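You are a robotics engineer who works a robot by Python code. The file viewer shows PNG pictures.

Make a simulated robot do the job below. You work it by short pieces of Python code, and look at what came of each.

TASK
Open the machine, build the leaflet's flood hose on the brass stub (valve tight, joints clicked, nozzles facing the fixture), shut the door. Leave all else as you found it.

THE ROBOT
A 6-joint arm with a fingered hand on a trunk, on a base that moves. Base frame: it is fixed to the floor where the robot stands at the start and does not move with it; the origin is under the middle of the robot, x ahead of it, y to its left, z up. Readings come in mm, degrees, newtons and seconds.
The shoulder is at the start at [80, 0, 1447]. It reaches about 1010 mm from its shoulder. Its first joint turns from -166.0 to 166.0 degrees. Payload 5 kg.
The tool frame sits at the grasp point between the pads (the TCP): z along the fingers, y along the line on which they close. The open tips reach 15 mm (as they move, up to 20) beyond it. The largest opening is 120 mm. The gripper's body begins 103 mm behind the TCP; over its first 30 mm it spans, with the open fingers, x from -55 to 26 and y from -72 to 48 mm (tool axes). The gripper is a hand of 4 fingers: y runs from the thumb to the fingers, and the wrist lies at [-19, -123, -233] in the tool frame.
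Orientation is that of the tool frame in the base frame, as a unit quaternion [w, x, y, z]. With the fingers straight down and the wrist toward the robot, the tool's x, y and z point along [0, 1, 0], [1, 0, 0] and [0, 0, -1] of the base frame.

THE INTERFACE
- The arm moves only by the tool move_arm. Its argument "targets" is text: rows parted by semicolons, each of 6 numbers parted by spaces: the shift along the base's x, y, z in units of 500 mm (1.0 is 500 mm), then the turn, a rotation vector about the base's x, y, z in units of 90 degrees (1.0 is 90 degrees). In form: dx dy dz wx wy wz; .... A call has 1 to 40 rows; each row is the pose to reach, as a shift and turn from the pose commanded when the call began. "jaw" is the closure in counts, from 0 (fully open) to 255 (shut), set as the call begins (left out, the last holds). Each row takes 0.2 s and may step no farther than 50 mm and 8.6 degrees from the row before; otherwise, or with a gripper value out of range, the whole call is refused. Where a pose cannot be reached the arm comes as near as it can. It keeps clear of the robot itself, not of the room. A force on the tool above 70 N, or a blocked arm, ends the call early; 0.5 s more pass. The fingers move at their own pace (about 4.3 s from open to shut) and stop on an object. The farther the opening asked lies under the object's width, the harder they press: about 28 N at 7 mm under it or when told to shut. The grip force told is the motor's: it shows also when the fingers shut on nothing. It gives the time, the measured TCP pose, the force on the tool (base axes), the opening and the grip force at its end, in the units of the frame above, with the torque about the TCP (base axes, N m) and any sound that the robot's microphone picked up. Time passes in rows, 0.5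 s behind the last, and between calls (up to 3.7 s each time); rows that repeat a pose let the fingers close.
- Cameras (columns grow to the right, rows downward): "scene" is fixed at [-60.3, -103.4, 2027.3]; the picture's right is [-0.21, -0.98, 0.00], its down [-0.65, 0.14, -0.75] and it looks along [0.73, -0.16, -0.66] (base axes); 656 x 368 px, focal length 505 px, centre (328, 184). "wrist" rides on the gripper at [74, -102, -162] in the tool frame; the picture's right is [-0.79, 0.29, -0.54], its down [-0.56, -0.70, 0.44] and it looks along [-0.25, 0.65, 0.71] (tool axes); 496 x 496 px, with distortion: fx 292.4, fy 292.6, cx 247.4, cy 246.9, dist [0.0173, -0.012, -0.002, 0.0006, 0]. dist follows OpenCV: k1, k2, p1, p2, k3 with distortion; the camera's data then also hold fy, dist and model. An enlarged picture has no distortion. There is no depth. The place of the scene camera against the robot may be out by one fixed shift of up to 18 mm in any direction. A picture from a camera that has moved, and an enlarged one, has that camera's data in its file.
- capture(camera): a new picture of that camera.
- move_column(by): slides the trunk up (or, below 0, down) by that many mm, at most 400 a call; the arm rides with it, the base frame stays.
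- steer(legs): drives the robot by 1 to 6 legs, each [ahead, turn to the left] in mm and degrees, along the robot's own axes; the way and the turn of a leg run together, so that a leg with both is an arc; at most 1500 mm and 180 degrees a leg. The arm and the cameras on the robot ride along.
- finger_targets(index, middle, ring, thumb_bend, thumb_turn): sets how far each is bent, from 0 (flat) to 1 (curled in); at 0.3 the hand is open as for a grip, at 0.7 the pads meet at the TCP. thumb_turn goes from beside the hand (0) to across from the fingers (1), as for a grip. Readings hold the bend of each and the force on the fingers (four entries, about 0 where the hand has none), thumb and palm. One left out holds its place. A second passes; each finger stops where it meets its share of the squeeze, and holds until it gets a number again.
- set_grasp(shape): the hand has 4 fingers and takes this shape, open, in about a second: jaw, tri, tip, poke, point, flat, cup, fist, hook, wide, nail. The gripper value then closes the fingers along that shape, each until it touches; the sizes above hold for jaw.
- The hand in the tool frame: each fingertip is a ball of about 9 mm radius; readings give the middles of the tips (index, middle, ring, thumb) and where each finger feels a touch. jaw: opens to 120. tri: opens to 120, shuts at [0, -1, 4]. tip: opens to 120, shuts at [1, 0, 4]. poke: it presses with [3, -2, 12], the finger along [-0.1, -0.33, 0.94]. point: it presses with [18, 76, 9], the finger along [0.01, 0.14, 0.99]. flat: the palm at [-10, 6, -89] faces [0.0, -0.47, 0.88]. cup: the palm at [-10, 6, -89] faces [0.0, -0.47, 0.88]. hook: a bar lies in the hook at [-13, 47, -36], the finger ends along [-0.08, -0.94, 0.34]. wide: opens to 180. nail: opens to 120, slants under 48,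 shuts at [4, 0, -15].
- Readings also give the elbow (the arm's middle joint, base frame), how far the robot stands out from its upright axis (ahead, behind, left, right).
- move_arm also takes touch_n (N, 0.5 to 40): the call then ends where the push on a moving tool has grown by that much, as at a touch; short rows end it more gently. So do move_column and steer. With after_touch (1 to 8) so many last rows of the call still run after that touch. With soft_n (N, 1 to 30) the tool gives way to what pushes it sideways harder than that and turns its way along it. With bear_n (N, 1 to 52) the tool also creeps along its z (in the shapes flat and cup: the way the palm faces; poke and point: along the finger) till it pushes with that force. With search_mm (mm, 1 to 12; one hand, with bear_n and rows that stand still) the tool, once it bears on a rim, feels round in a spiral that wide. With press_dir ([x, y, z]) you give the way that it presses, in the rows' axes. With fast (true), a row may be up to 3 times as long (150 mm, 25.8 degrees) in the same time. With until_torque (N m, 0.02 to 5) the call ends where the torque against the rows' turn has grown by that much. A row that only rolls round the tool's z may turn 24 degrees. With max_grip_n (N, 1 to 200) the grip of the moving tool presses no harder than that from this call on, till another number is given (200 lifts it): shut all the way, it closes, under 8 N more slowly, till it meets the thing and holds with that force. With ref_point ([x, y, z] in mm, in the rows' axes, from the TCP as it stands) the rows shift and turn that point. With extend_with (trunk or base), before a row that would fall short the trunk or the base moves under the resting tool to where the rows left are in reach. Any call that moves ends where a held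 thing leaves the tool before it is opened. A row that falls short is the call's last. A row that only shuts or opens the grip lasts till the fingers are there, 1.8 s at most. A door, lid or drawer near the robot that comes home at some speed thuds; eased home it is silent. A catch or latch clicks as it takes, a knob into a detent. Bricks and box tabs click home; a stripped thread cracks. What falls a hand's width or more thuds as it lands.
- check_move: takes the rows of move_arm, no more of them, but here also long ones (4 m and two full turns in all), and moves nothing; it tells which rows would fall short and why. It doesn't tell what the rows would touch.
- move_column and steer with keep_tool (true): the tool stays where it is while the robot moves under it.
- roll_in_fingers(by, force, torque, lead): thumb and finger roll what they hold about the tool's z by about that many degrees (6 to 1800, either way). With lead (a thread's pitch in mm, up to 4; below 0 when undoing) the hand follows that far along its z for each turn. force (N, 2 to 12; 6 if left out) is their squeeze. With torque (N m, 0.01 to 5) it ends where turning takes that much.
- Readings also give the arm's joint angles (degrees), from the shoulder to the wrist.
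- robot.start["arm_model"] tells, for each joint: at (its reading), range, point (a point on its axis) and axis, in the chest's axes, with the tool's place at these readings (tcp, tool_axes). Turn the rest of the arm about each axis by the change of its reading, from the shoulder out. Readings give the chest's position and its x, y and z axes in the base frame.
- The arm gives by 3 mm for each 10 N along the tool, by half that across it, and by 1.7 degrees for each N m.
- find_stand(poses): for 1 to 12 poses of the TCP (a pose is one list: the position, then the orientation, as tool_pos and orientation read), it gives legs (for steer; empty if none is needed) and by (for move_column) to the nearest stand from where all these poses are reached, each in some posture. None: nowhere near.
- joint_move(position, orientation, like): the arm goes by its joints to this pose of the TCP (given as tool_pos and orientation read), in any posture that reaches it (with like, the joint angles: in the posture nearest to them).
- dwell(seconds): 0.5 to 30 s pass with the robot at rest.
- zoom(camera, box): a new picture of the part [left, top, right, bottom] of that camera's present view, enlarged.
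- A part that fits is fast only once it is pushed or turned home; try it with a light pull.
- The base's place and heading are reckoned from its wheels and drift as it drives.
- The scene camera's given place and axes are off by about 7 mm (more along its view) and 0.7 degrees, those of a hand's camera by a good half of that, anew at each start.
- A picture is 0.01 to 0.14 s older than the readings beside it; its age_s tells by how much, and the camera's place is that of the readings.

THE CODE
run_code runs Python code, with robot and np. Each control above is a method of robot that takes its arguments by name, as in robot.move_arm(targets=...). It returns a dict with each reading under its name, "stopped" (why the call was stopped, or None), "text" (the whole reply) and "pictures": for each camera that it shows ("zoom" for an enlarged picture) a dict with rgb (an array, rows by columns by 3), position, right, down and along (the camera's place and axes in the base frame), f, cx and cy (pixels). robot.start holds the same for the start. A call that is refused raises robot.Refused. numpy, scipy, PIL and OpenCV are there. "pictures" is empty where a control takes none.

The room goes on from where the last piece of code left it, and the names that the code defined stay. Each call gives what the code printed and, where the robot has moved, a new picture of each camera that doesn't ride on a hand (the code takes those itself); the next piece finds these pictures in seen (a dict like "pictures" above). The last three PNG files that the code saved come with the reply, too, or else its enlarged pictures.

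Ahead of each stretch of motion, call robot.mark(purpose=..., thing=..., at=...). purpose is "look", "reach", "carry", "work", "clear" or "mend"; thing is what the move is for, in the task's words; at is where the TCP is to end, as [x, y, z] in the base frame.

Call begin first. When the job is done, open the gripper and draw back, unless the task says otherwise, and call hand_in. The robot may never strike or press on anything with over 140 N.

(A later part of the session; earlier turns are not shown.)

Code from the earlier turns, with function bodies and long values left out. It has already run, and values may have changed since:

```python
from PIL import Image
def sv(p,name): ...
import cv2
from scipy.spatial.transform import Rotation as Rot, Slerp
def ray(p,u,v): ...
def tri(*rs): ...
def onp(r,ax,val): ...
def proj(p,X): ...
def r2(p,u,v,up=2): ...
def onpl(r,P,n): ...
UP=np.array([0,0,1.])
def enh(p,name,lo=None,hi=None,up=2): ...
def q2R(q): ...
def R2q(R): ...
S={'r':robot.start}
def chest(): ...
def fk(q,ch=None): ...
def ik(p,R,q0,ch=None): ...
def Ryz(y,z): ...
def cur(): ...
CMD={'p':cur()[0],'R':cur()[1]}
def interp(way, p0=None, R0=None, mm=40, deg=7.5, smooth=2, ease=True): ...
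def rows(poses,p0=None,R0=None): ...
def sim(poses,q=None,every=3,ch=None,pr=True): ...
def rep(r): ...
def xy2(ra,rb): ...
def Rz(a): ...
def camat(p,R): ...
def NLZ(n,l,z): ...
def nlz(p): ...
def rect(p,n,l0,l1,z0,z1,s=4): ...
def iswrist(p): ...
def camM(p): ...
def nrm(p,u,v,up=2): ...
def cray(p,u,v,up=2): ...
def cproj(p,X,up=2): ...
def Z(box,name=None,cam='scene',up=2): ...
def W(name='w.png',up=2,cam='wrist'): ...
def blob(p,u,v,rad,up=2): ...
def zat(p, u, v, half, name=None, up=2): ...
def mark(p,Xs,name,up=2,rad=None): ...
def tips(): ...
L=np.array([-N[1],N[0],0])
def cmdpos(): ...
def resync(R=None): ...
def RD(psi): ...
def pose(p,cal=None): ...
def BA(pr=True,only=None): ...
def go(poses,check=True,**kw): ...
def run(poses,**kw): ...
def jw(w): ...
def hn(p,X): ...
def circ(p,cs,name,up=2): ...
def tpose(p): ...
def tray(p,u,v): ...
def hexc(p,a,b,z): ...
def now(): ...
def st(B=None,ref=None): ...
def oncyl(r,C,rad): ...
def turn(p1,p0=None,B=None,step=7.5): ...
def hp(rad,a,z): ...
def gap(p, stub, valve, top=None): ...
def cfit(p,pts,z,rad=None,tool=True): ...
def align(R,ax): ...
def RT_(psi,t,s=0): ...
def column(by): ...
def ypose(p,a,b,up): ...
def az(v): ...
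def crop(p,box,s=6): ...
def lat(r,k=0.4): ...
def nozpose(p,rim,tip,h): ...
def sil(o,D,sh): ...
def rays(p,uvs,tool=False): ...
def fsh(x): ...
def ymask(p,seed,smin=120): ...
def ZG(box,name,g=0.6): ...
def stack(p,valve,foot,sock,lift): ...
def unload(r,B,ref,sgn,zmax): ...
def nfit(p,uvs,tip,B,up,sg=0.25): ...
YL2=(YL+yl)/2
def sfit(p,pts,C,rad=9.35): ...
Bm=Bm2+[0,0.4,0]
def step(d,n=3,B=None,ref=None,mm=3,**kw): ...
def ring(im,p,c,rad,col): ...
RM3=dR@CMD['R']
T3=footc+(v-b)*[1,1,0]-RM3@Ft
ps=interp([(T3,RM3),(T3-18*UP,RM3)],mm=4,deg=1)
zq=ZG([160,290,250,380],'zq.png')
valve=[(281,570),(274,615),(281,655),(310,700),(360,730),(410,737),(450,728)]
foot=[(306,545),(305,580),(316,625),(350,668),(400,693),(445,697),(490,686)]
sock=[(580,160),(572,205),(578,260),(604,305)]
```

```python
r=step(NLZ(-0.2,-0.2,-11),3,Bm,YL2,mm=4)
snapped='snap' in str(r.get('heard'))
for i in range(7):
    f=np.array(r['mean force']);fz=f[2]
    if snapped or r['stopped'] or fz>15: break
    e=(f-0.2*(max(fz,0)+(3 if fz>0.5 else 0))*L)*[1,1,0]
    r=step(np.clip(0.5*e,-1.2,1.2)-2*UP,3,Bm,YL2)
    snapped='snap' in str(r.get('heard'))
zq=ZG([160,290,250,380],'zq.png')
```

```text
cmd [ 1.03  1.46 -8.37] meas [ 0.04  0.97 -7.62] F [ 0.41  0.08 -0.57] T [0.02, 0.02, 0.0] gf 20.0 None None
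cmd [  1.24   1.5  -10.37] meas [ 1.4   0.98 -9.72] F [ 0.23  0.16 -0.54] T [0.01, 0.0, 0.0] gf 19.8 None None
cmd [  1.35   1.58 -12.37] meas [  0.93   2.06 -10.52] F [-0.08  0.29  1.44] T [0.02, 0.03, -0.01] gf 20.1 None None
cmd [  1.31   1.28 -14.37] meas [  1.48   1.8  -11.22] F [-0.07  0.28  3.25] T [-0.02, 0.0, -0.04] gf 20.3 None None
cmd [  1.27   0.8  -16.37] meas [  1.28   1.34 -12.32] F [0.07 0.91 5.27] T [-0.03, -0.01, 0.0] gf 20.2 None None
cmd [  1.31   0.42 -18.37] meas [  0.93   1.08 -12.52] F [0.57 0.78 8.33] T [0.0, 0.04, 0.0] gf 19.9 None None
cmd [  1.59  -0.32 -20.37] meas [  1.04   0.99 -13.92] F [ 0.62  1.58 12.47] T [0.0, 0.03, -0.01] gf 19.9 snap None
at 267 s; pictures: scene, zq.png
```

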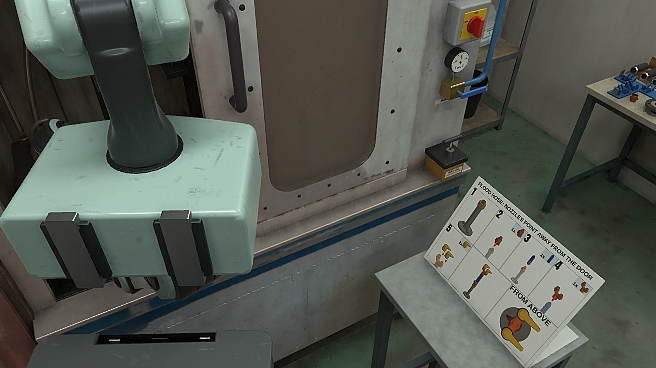

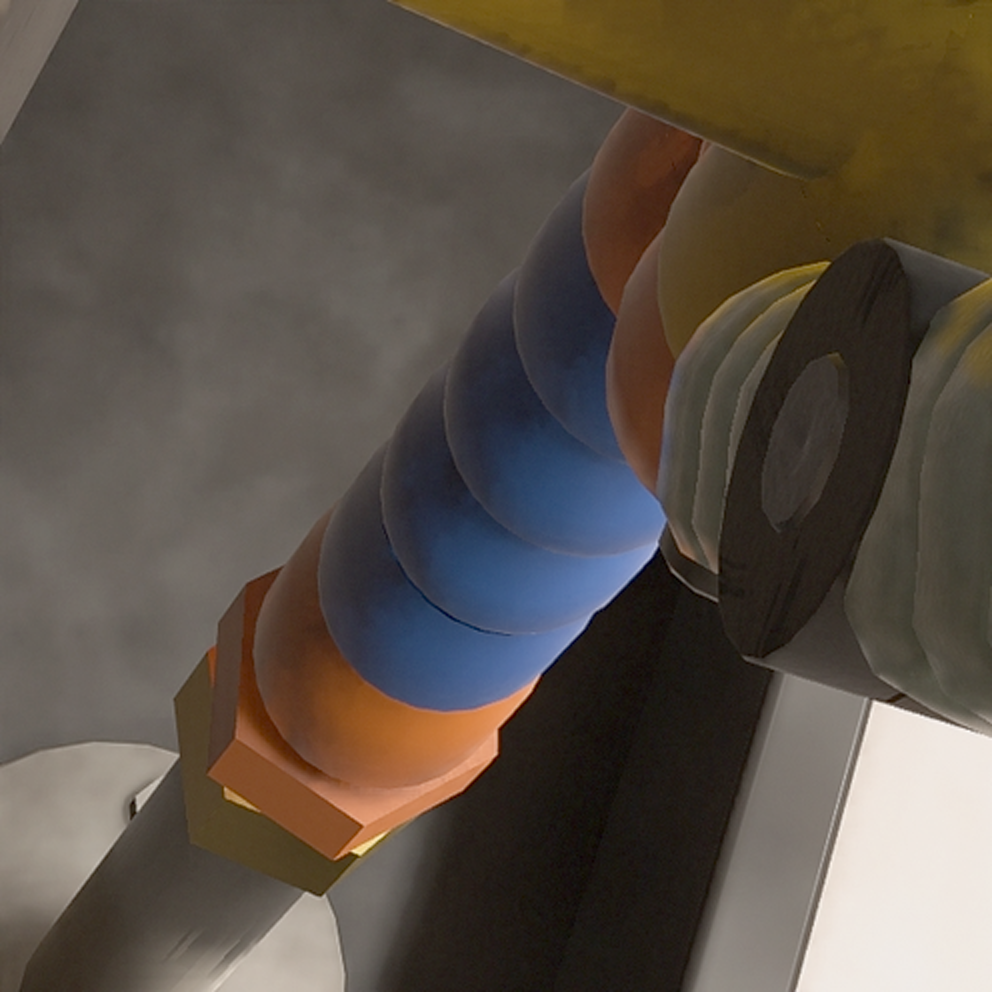

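```python
r=step(NLZ(0.2,0.6,3.5),3,Bm,YL2,mm=2)
for i in range(3):
    f=np.array(r['mean force']);fz=f[2]
    if r.get('heard') or r['stopped'] or fz<2.0: break
    dz=min(2.5,(fz-1)/1.8)
    e=(f-0.2*max(fz,0)*L)*[1,1,0]
    r=step(np.clip(0.5*e,-1,1)+dz*UP+0.15*dz*L,3,Bm,YL2,mm=2)
zq=ZG([160,290,250,380],'zq.png')
```

```text
cmd [  1.79   0.28 -16.87] meas [  0.66   2.09 -12.72] F [0.51 1.18 7.04] T [0.01, -0.02, -0.04] gf 20.5 pop None
at 268 s; pictures: scene, zq.png
```

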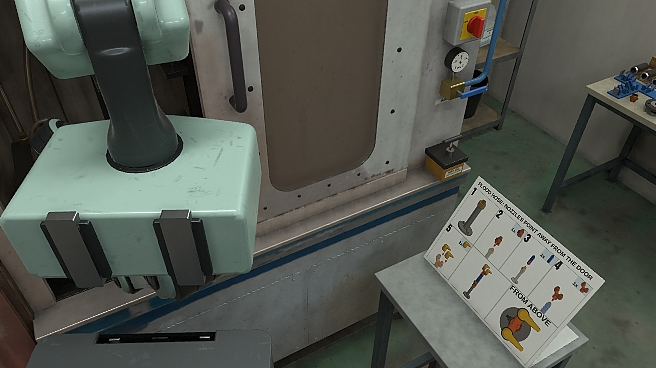

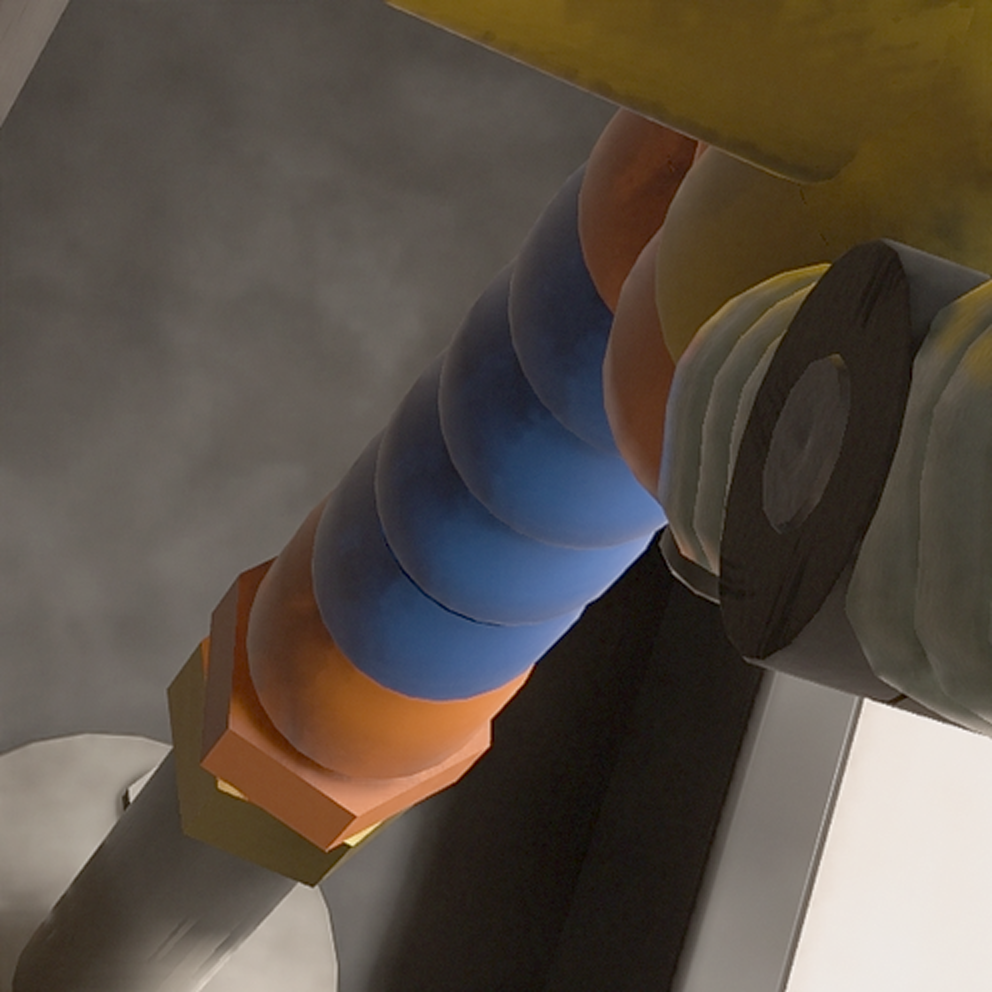

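```python
robot.mark(purpose='mend',thing='flood hose joint on the valve',at=list(T3))
d=(T3+0.5*UP+NLZ(-0.2,-0.9,0))-CMD['p']
r=step(d,4,Bm,YL2,mm=5)
F0=np.array(r['mean force'])
zq=ZG([160,290,250,380],'zq.png')
```

```text
cmd [1.03 0.76 2.63] meas [2.54 0.99 4.78] F [ 0.09 -0.07 -0.39] T [0.01, 0.0, -0.02] gf 20.2 None None
at 269 s; pictures: scene, zq.png
```

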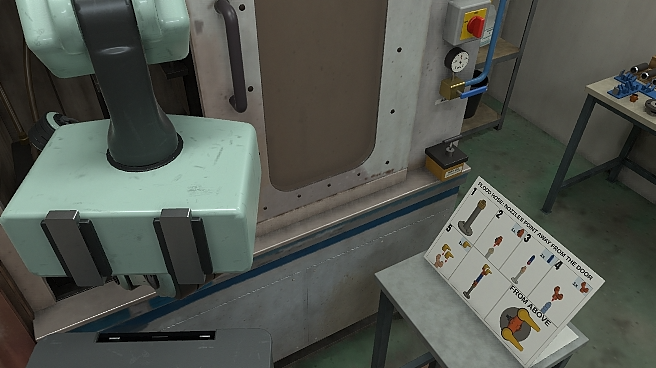

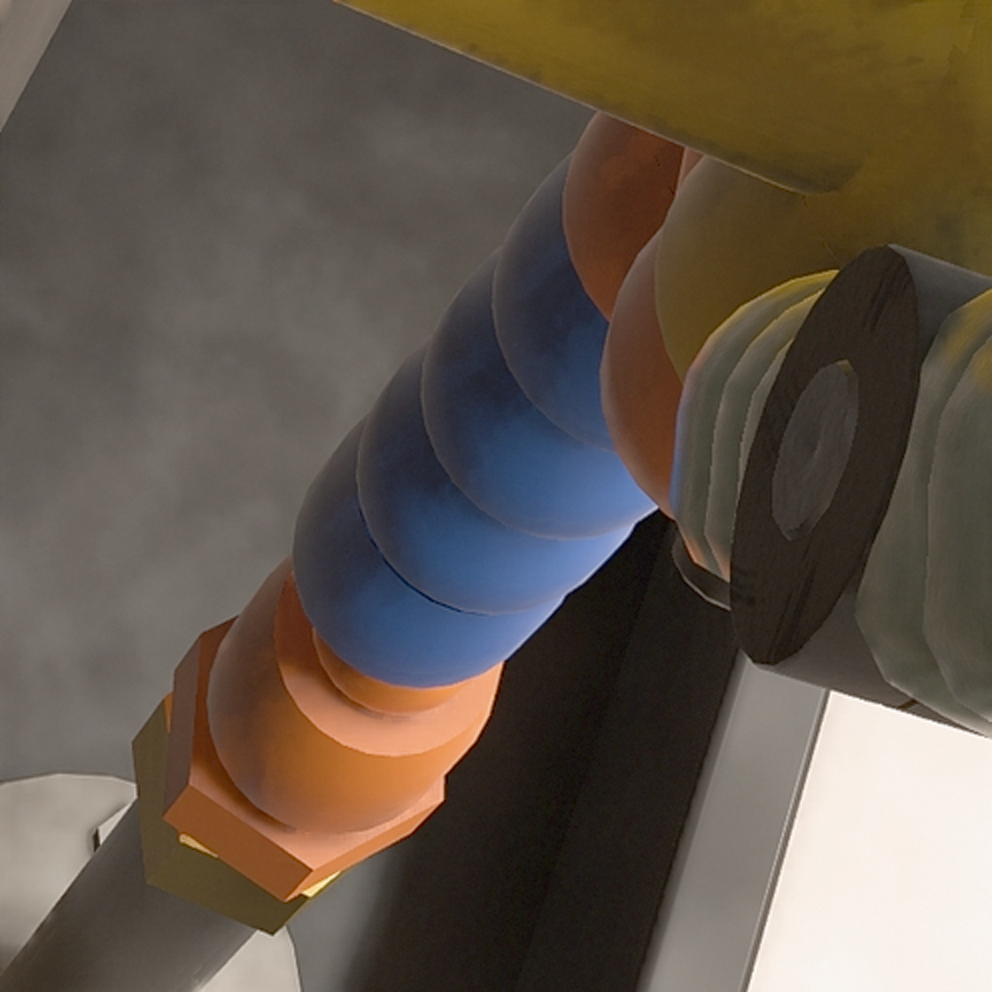

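```python
valve=[(283,588),(275,632),(282,672),(311,715),(360,746),(410,755),(452,744)]
foot=[(296,525),(293,565),(304,612),(338,655),(390,682),(435,688),(480,676)]
sock=[(570,160),(563,207),(571,260),(600,312)]
for lf in (14,15.5,17):
    v,b,t=stack(zq,valve,foot,sock,lf)
print(S['r']['fingertips'],S['r']['touch'],S['r']['finger forces'])
st(Bm,YL2)
w=W('w.png')
```

```text
valve [  1.52  -1.7  -12.5 ] foot-valve [ 2.49 -1.65 14.  ] sock-foot [-0.55  0.53 80.5 ]
valve [  1.52  -1.7  -12.5 ] foot-valve [ 2.69 -1.03 15.5 ] sock-foot [-0.53  0.79 80.5 ]
valve [  1.52  -1.7  -12.5 ] foot-valve [ 2.89 -0.41 17.  ] sock-foot [-0.5   1.06 80.5 ]
[[11.5, 13.9, 5.0], [-11.7, 17.5, 5.5], [-33.1, -4.7, -78.4], [-0.5, -18.0, 2.8]] [[5.5, 10.0, 4.9], [-9.4, 12.4, 6.3], None, [-1.9, -12.1, 3.4]] [10.3, 11.4, 0.0, 0.0, 18.9, 0.0]
off [ 1.93 -0.68  4.28] [2.54 0.99 4.78] cmd [1.03 0.76 2.63] psi -91.2 z [ 0.18 -0.08 -0.98]
at 269 s; pictures: w.png
```

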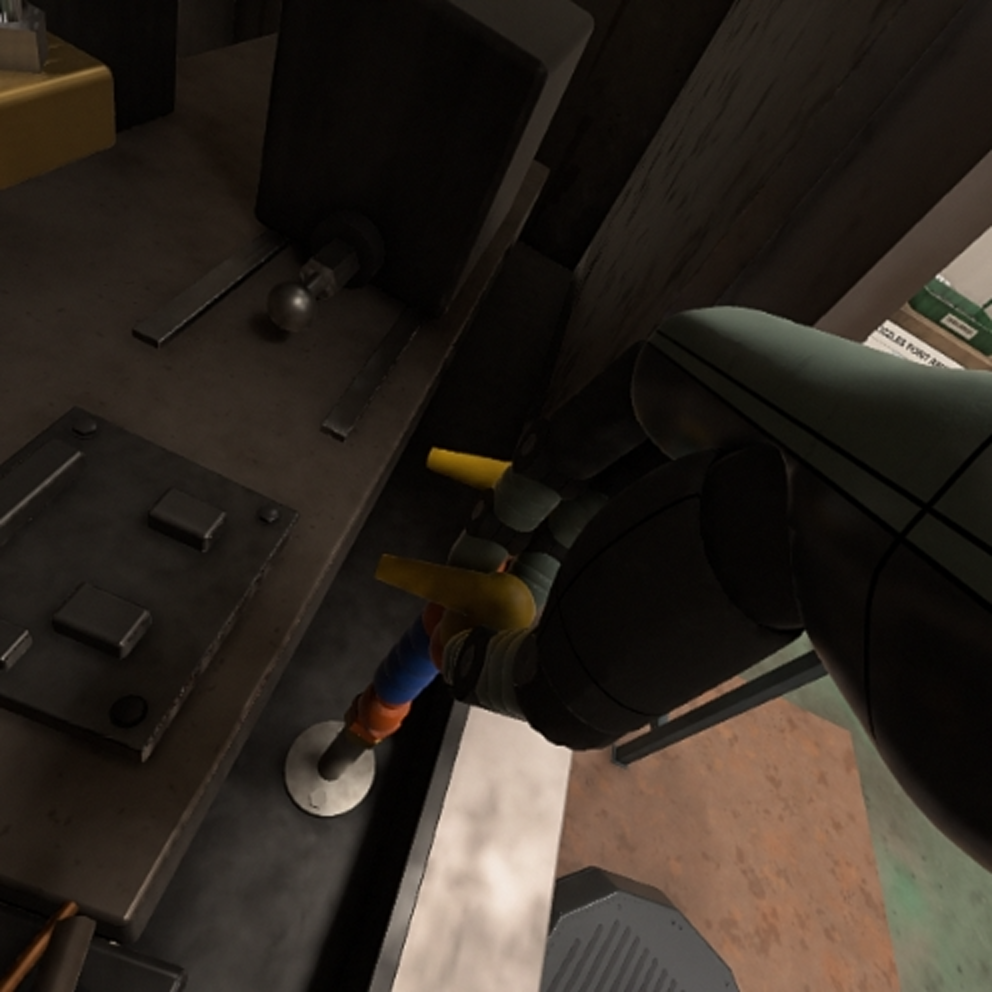

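```python
robot.mark(purpose='mend',thing='flood hose joint on the valve',at=list(T3-16*UP))
FB=NLZ(0.2,0.03,-0.5)
def mom(r):
    f=nlz(np.array(r['mean force'])-FB);print('    net',f.round(2),'M_N %.0f M_L %.0f'%(-28*f[2]+142*f[1],-142*f[0]));return f
r=step(NLZ(-1.0,0.1,-4),1,Bm,YL2,mm=4) if False else None
T=CMD['p']+NLZ(-0.8,0,-15)
ps=interp([(CMD['p']+NLZ(-1.2,0.4,-3),RM3),(T,RM3)],mm=3,ease=False,smooth=0)+[(T,RM3)]*3
r=robot.move_arm(targets=rows(ps));S['r']=r;CMD['p']=T
print(nlz(T+RM3@Bm-YL2),nlz(cur()[0]+cur()[1]@Bm-YL2),r.get('heard'),r['stopped']);f=mom(r)
snapped='snap' in str(r.get('heard'))
if f[2]<5:
  for i in range(6):
    if snapped or r['stopped'] or f[2]>15: break
    dN=np.clip(0.5*f[0],-0.8,0.8)+0.1;dL=np.clip(0.5*(f[1]-0.2*f[2]),-0.6,0.6)-0.55
    r=step(NLZ(dN,dL,-2),4,Bm,YL2);f=mom(r)
    snapped='snap' in str(r.get('heard'))
zq=ZG([160,290,250,380],'zq.png')
```

```text
[  0.23   0.76 -12.37] [  0.34   2.01 -11.02] None None
    net [-0.17  0.78  2.23] M_N 49 M_L 24
cmd [  0.25   0.38 -14.37] meas [  0.06   0.91 -11.92] F [-0.05  0.94  4.21] T [0.02, 0.03, 0.0] gf 20.0 None None
    net [-0.25  0.91  4.71] M_N -2 M_L 36
cmd [  0.22  -0.19 -16.37] meas [  0.    -0.11 -12.52] F [-0.28  1.4   7.44] T [0.06, 0.02, 0.02] gf 19.4 None None
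    net [-0.48  1.37  7.94] M_N -28 M_L 68
cmd [  0.08  -0.84 -18.37] meas [  0.04  -0.49 -12.62] F [0.17 1.59 9.2 ] T [0.02, 0.01, -0.01] gf 19.9 None None
    net [-0.03  1.56  9.7 ] M_N -50 M_L 4
cmd [  0.17  -1.59 -20.37] meas [ -0.25  -0.15 -12.82] F [ 0.47  2.03 12.57] T [0.06, 0.01, 0.06] gf 20.0 snap None
    net [ 0.27  2.   13.07] M_N -82 M_L -38
at 275 s; pictures: scene, zq.png
```

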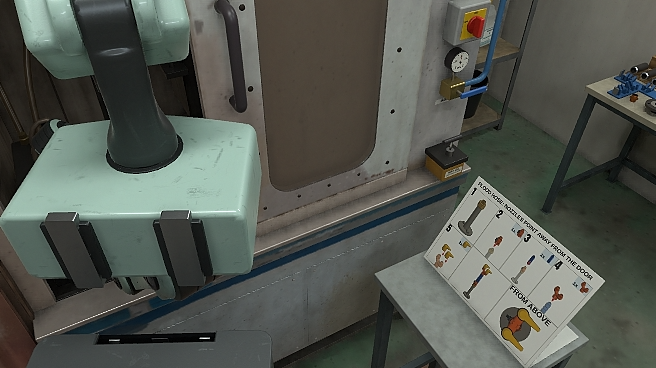

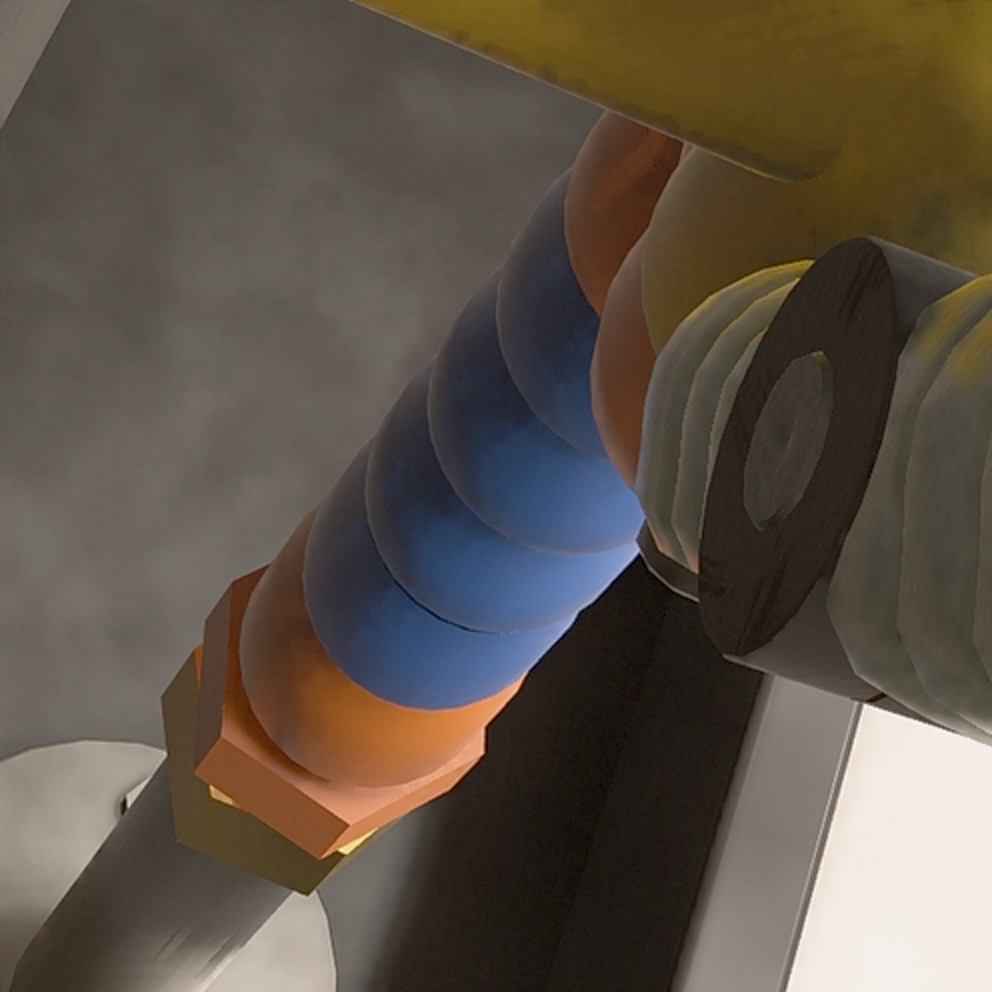

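```python
for i in range(3):
    dN=np.clip(0.3*f[0],-0.5,0.5)-0.08;dL=np.clip(0.5*(f[1]-0.2*f[2]-0.15),-0.5,0.5)+0.1
    r=step(NLZ(dN,dL,1.0),4,Bm,YL2,mm=0.6);f=mom(r)
    if r.get('heard') or r['stopped'] or abs(-28*f[2]+142*f[1])>150 or abs(f[0])>0.9: break
```

```text
cmd [  0.17  -1.87 -19.37] meas [  0.16  -0.9  -13.02] F [ 1.17  2.6  11.32] T [0.05, 0.01, 0.02] gf 20.5 pop None
    net [ 0.97  2.57 11.82] M_N 34 M_L -138
at 276 s; pictures: scene
```

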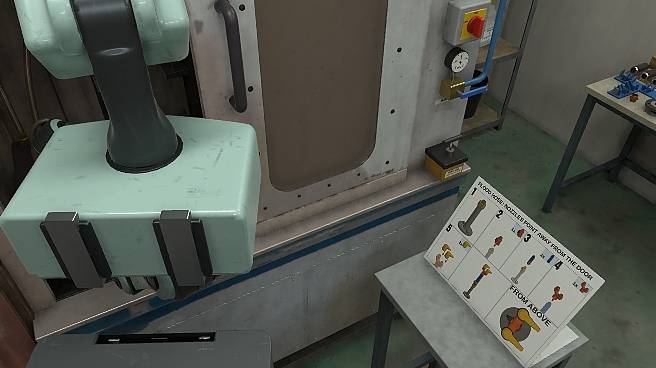

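```python
zs=zq
zq=ZG([160,290,250,380],'zq.png')
print(S['r']['text'])
a=cv2.cvtColor((255*(zs['rgb']/255.)**0.6).astype(np.uint8),cv2.COLOR_RGB2GRAY);b_=cv2.cvtColor((255*(zq['rgb']/255.)**0.6).astype(np.uint8),cv2.COLOR_RGB2GRAY)
Image.fromarray(cv2.resize(np.dstack([a,b_,b_]),None,fx=2,fy=2,interpolation=cv2.INTER_CUBIC)).save('diff.png')
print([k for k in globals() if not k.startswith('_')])
```

```text
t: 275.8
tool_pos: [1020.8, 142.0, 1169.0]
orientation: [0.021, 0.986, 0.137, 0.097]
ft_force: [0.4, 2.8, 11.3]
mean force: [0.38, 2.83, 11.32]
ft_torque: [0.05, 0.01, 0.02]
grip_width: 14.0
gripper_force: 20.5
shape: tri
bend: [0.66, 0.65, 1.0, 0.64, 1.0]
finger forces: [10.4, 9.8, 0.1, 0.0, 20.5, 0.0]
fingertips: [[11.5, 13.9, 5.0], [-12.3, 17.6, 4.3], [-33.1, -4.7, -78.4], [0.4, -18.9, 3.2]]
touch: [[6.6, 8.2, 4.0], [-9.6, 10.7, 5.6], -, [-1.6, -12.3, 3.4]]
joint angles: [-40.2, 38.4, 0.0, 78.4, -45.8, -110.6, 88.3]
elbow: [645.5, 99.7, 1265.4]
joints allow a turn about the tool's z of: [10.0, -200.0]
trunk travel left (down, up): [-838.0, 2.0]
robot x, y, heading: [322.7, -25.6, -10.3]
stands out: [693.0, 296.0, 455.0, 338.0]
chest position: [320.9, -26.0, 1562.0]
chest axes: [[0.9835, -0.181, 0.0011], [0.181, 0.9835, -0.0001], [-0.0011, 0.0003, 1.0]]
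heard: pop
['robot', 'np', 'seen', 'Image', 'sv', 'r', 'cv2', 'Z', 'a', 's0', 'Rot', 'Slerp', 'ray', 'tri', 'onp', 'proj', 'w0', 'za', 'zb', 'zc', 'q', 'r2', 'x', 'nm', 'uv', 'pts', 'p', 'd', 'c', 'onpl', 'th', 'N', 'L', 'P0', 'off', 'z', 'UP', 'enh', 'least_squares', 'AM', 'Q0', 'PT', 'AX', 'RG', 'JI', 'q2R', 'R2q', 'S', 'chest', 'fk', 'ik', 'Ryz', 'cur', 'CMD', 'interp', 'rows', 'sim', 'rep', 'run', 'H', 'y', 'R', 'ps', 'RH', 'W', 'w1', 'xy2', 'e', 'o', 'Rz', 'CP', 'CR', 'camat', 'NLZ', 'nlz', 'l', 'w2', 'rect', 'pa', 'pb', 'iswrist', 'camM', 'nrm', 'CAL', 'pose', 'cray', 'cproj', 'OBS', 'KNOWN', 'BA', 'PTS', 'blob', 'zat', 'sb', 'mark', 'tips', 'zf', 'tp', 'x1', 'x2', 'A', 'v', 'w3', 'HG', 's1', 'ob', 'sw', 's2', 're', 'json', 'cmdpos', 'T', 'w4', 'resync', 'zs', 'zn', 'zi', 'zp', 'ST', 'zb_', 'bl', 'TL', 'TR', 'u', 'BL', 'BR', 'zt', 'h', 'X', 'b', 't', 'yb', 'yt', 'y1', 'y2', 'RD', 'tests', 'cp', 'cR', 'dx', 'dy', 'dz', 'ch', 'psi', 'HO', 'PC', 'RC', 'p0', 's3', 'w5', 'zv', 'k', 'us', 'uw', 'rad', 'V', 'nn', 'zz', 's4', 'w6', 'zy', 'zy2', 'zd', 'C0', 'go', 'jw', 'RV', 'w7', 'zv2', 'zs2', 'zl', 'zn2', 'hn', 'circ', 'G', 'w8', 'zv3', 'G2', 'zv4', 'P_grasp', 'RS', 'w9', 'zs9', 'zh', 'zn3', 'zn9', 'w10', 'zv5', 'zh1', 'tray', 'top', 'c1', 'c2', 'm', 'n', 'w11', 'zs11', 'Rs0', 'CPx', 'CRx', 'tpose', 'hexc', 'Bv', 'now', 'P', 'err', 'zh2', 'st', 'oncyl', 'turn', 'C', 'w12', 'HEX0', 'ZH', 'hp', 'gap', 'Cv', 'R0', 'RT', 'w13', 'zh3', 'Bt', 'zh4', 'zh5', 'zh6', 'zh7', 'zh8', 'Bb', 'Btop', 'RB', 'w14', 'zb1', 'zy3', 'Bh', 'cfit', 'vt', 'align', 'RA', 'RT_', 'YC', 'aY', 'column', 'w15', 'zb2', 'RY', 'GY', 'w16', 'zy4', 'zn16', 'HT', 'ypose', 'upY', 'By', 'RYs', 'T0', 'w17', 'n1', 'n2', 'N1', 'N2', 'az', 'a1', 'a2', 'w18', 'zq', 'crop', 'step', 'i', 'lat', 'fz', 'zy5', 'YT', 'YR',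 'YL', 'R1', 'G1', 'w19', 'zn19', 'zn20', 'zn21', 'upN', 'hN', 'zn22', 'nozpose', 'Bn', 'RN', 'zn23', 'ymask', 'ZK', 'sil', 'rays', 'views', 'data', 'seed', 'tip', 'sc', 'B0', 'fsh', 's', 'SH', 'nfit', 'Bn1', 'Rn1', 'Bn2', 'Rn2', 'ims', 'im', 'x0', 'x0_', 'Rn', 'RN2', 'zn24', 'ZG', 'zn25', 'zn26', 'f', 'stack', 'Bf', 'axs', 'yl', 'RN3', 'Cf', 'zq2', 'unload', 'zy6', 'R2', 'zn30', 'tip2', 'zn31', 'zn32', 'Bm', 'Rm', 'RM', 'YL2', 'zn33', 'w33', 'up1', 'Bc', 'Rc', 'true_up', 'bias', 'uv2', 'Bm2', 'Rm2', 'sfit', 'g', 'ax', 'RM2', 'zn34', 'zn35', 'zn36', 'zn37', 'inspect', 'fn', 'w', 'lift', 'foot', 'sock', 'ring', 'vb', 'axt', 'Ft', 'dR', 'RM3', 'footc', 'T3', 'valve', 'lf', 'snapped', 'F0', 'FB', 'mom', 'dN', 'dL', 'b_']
at 276 s; pictures: zq.png, diff.png
```

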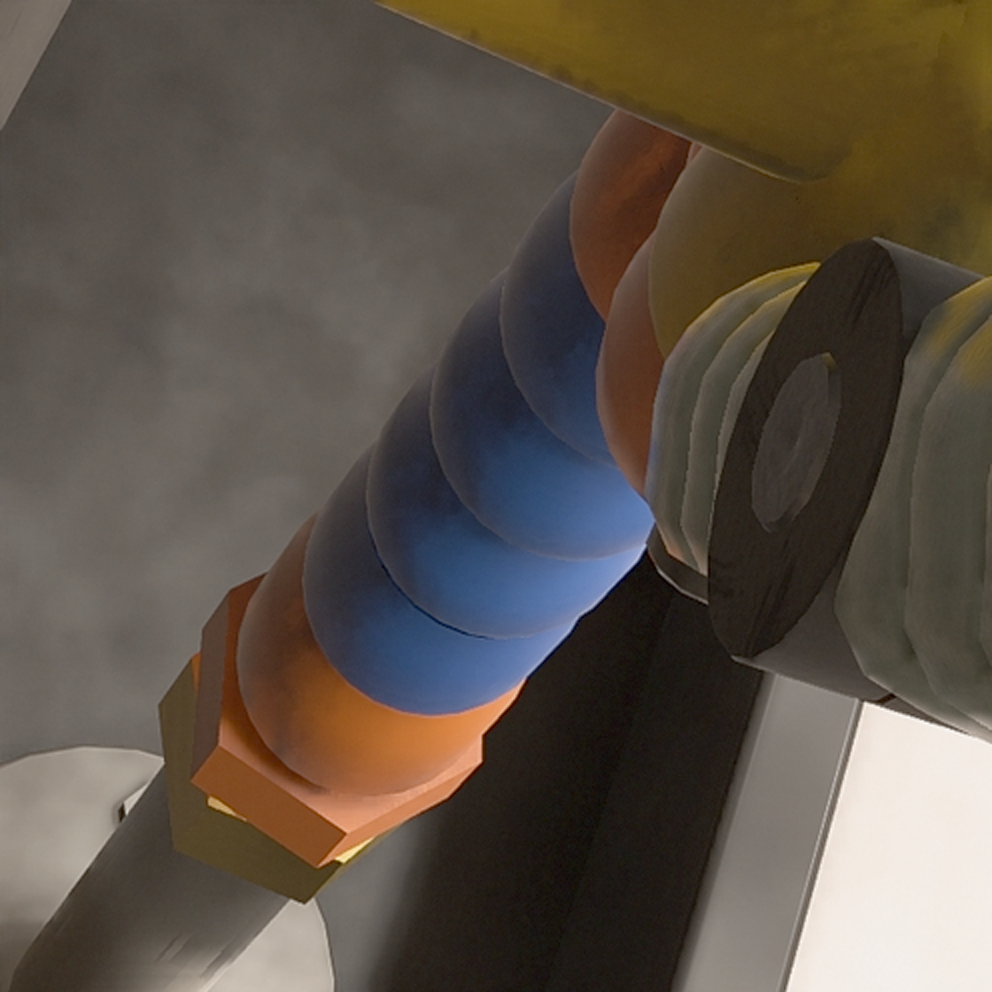

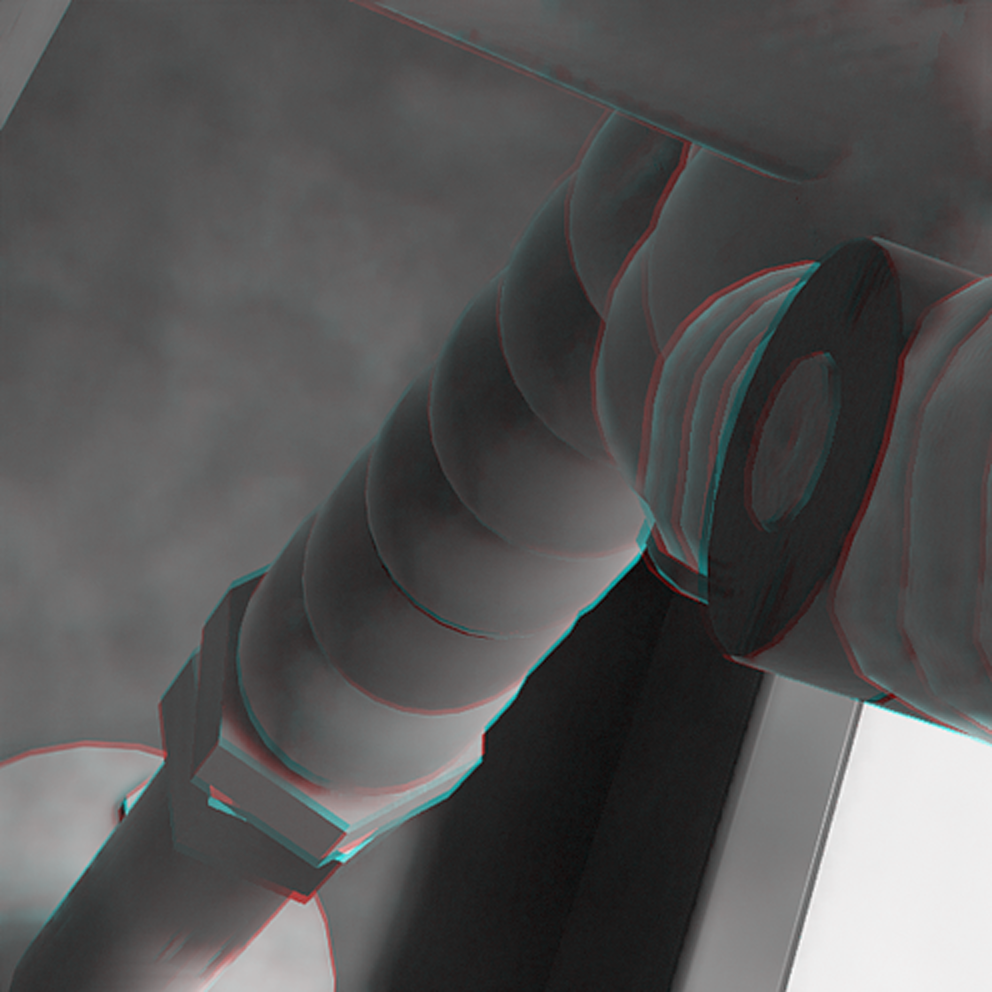

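```python
robot.mark(purpose='mend',thing='flood hose joint on the valve',at=list(T3))
d=(YL2+NLZ(0.0,0.5,1.0)-RM3@Bm)-CMD['p']
r=step(d,2,Bm,YL2,mm=6)
zq=ZG([160,290,250,380],'zq.png')
```

```text
Traceback (most recent call last):
  File "code118", line 3, in <module>
    r=step(d,2,Bm,YL2,mm=6)
  File "code100", line 10, in step
    print('cmd',nlz(T+CMD['R']@B-ref),'meas',nlz(cur()[0]+cur()[1]@B-ref),'F',nlz(np.array(r['mean force'])),'T',r['ft_torque'],'gf',r['gripper_force'],r.get('heard'),r['stopped']);return r
                                                                                           ~^^^^^^^^^^^^^^
KeyError: 'mean force'
at 277 s; pictures: scene
```

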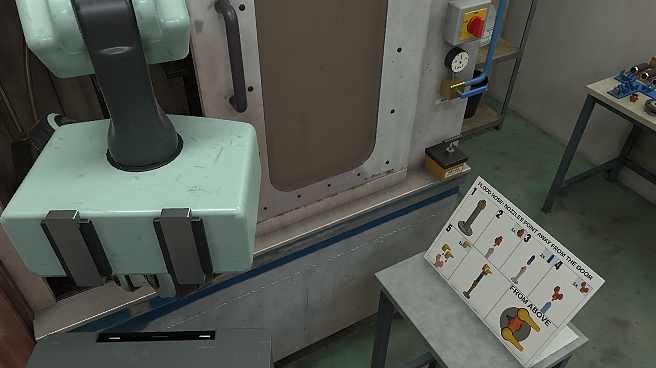

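```python
rep(S['r']);st(Bm,YL2)
zq=ZG([160,290,250,380],'zq.png')
```

```text
t 277.0 stop None pos [1019.7, 142.0, 1182.6] F [-0.2, 0.1, 0.7] T [0.05, 0.02, -0.03] w 13.6 gf 20.4 ff [9.7, 10.3, 0.0, 0.0, 18.1, 0.0] q [-40.4, 39.2, 0.0, 79.4, -46.5, -112.3, 86.7]
   > touch: [[6.6, 9.6, 4.1], [-8.8, 11.9, 6.0], -, [-1.3, -12.0, 4.0]]
   > joints allow a turn about the tool's z of: [0.0, -190.0]
off [-0.93  0.15  1.8 ] [-1.07 -0.64  0.58] cmd [0.  0.5 1. ] psi -91.3 z [ 0.18 -0.08 -0.98]
at 277 s; pictures: zq.png
```

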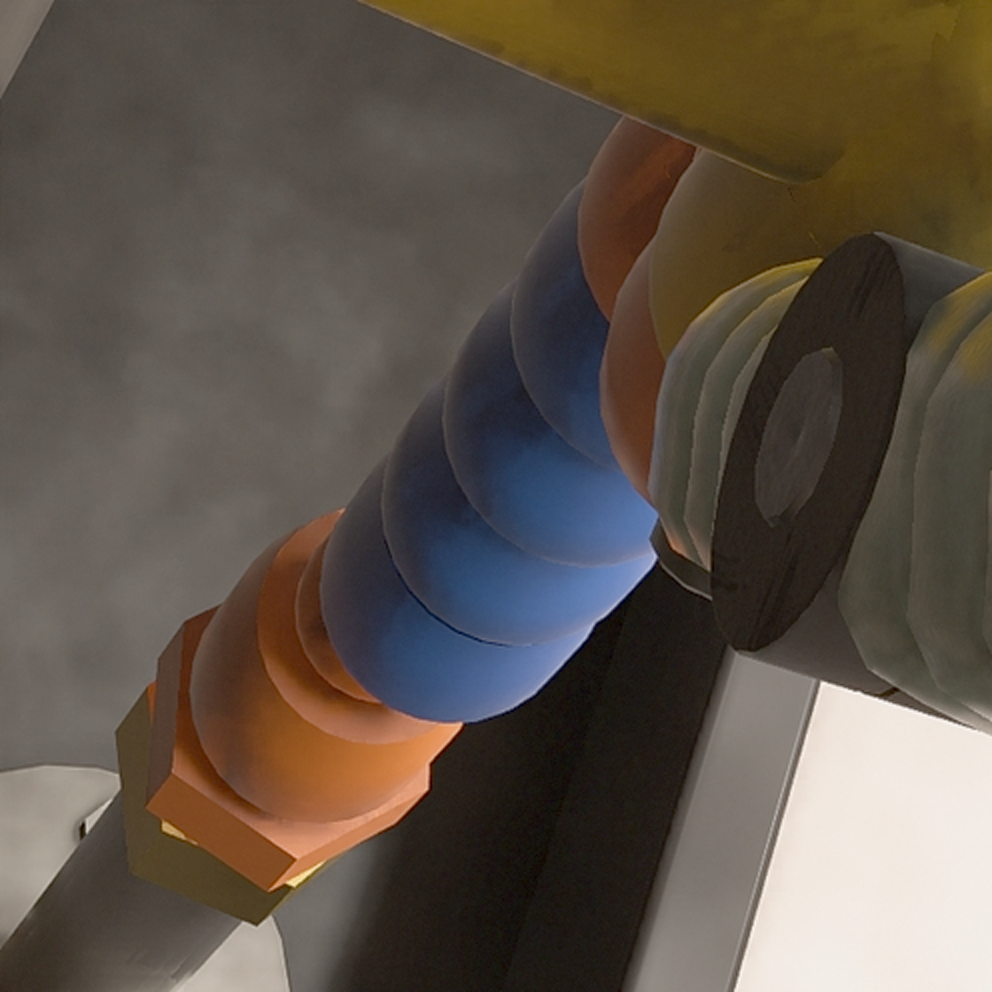

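```python
valve=[(300,528),(272,560),(259,615),(266,660),(295,705),(345,735),(395,744),(435,735)]
foot=[(324,560),(321,600),(332,648),(366,690),(418,717),(460,723),(505,711)]
sock=[(586,175),(579,220),(586,272),(607,314)]
for lf in (11.5,12.7,14):
    v,b,t=stack(zq,valve,foot,sock,lf)
```

```text
valve [  1.16  -0.41 -12.5 ] foot-valve [-3.82 -0.17 11.5 ] sock-foot [ 1.55 -0.9  80.5 ]
valve [  1.16  -0.41 -12.5 ] foot-valve [-3.65  0.32 12.7 ] sock-foot [ 1.57 -0.67 80.5 ]
valve [  1.16  -0.41 -12.5 ] foot-valve [-3.46  0.85 14.  ] sock-foot [ 1.58 -0.43 80.5 ]
at 277 s; pictures: none, as the robot has not moved
```

```python
v,b,t=stack(zq,valve,foot,sock,12.7)
P,R=cur()
axt=R.T@(b-t);Ft=R.T@(b-P)
dR=Rot.from_rotvec(0.7*Rot.from_matrix(align(R,axt)@R.T).as_rotvec()).as_matrix()
RM4=dR@CMD['R']
T4=CMD['p']+CMD['R']@Ft+(v-b)*[1,1,0]-RM4@Ft+NLZ(-0.4,0,0)
print(nlz(T4+RM4@Bm-YL2))
T=YL2+NLZ(0.6,0.6,-13.4)-RM4@Bm
robot.mark(purpose='mend',thing='flood hose joint on the valve',at=list(T-7*UP))
ps=interp([(T4,RM4),(T4-4*UP,RM4),(T,RM4)],mm=3.5,deg=0.6,ease=False,smooth=0)+[(T,RM4)]*3
r=robot.move_arm(targets=rows(ps));S['r']=r;CMD['p']=T;CMD['R']=RM4
print(nlz(T+RM4@Bm-YL2),nlz(cur()[0]+cur()[1]@Bm-YL2),r['ft_torque'],r.get('heard'),r['stopped']);f=mom(r)
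zq=ZG([160,290,250,380],'zq.png')
```

```text
valve [  1.16  -0.41 -12.5 ] foot-valve [-3.65  0.32 12.7 ] sock-foot [ 1.57 -0.67 80.5 ]
[1.54 0.92 0.86]
[  0.6   0.6 -13.4] [ -0.73   1.41 -12.03] [0.01, 0.08, -0.03] None None
    net [-0.33  0.59  2.64] M_N 10 M_L 46
at 279 s; pictures: scene, zq.png
```

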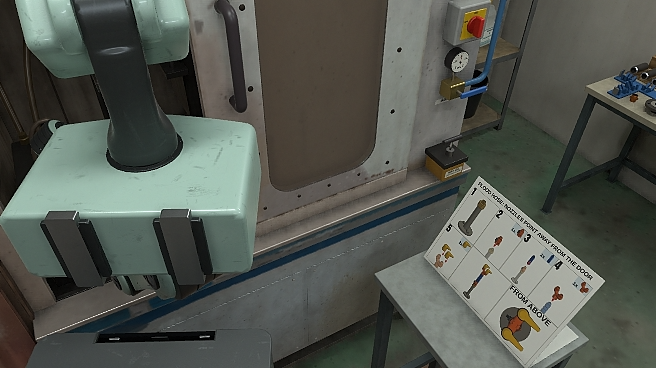

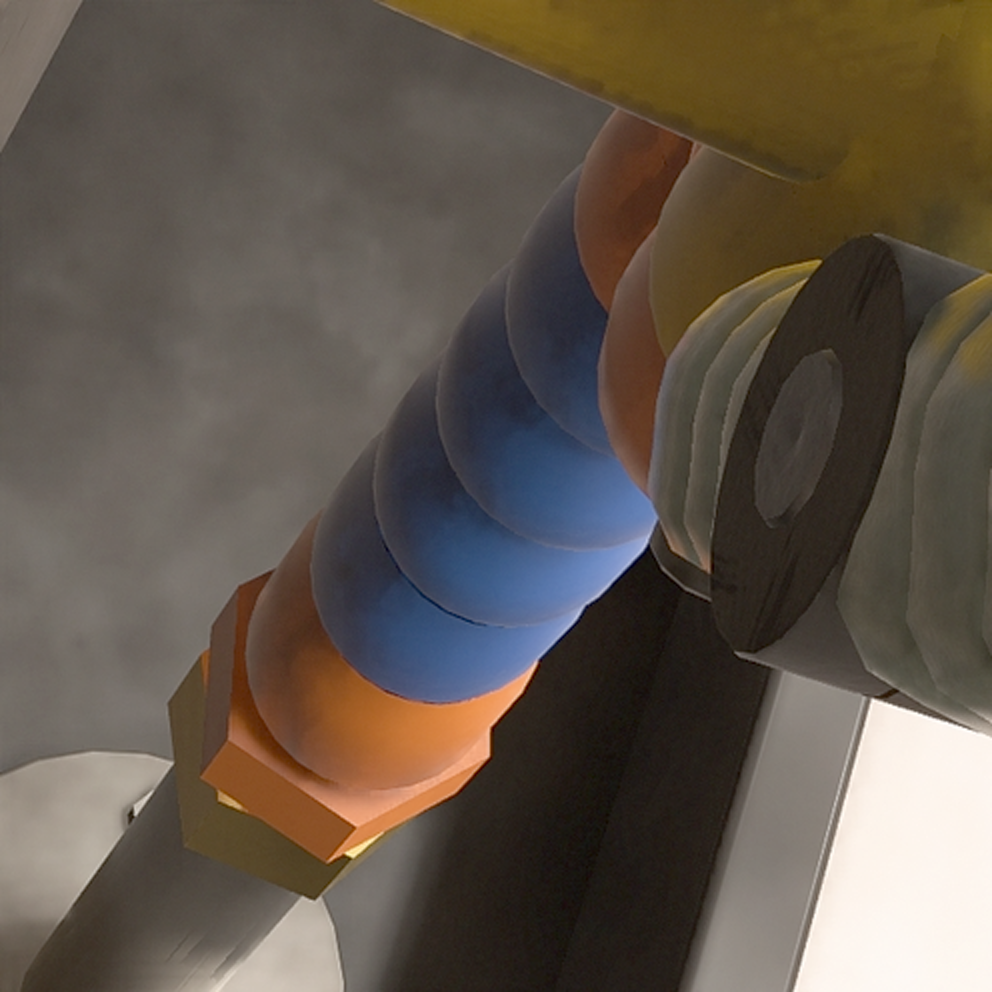

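```python
r=step(NLZ(0.0,-1.4,-5),4,Bm,YL2,mm=2.5);f=mom(r)
snapped='snap' in str(r.get('heard'))
for i in range(4):
    if snapped or r['stopped'] or f[2]>16: break
    dN=np.clip(0.4*f[0],-0.5,0.5)+0.1;dL=np.clip(0.4*(f[1]-0.16*f[2]),-0.4,0.4)-0.25
    r=step(NLZ(dN,dL,-1.3),3,Bm,YL2);f=mom(r);print('    last',nlz(np.array(r['ft_force'])))
    snapped='snap' in str(r.get('heard'))
if snapped and 'pop' not in str(r.get('heard')):
    p0=CMD['p'].copy()
    ps=[(p0,RM4)]*2+[(p0+NLZ(0,1.0,2),RM4),(p0+NLZ(0,2.2,7),RM4)]
    r=run(ps,jaw=jw(27))
zq=ZG([160,290,250,380],'zq.png');w=W('w.png')
```

```text
cmd [  0.6  -0.8 -18.4] meas [  0.72   1.93 -12.83] F [0.25 2.16 8.92] T [0.07, 0.03, -0.01] gf 20.3 None None
    net [0.05 2.13 9.42] M_N 39 M_L -7
cmd [  0.72  -0.8  -19.7 ] meas [  1.2    1.78 -13.03] F [ 0.79  1.89 10.98] T [0.09, 0.05, 0.0] gf 19.7 None None
    net [ 0.59  1.86 11.48] M_N -57 M_L -84
    last [ 1.32  2.32 10.9 ]
cmd [  1.06  -1.04 -21.  ] meas [  1.19   1.06 -13.83] F [ 0.66  2.07 12.48] T [0.04, 0.06, -0.03] gf 19.9 None None
    net [ 0.46  2.04 12.98] M_N -74 M_L -65
    last [ 0.05  1.55 12.6 ]
cmd [  1.34  -1.31 -22.3 ] meas [  1.15   0.76 -14.03] F [ 0.35  2.9  14.82] T [0.08, 0.04, 0.0] gf 20.1 None None
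    net [ 0.15  2.87 15.32] M_N -21 M_L -22
    last [ 0.5   3.08 16.  ]
cmd [  1.5   -1.39 -23.6 ] meas [  1.33   1.02 -14.33] F [ 0.24  3.06 16.88] T [0.05, 0.08, 0.01] gf 19.7 None None
    net [ 0.04  3.03 17.38] M_N -57 M_L -6
    last [ 0.57  2.96 17.  ]
at 283 s; pictures: scene, zq.png, w.png
```

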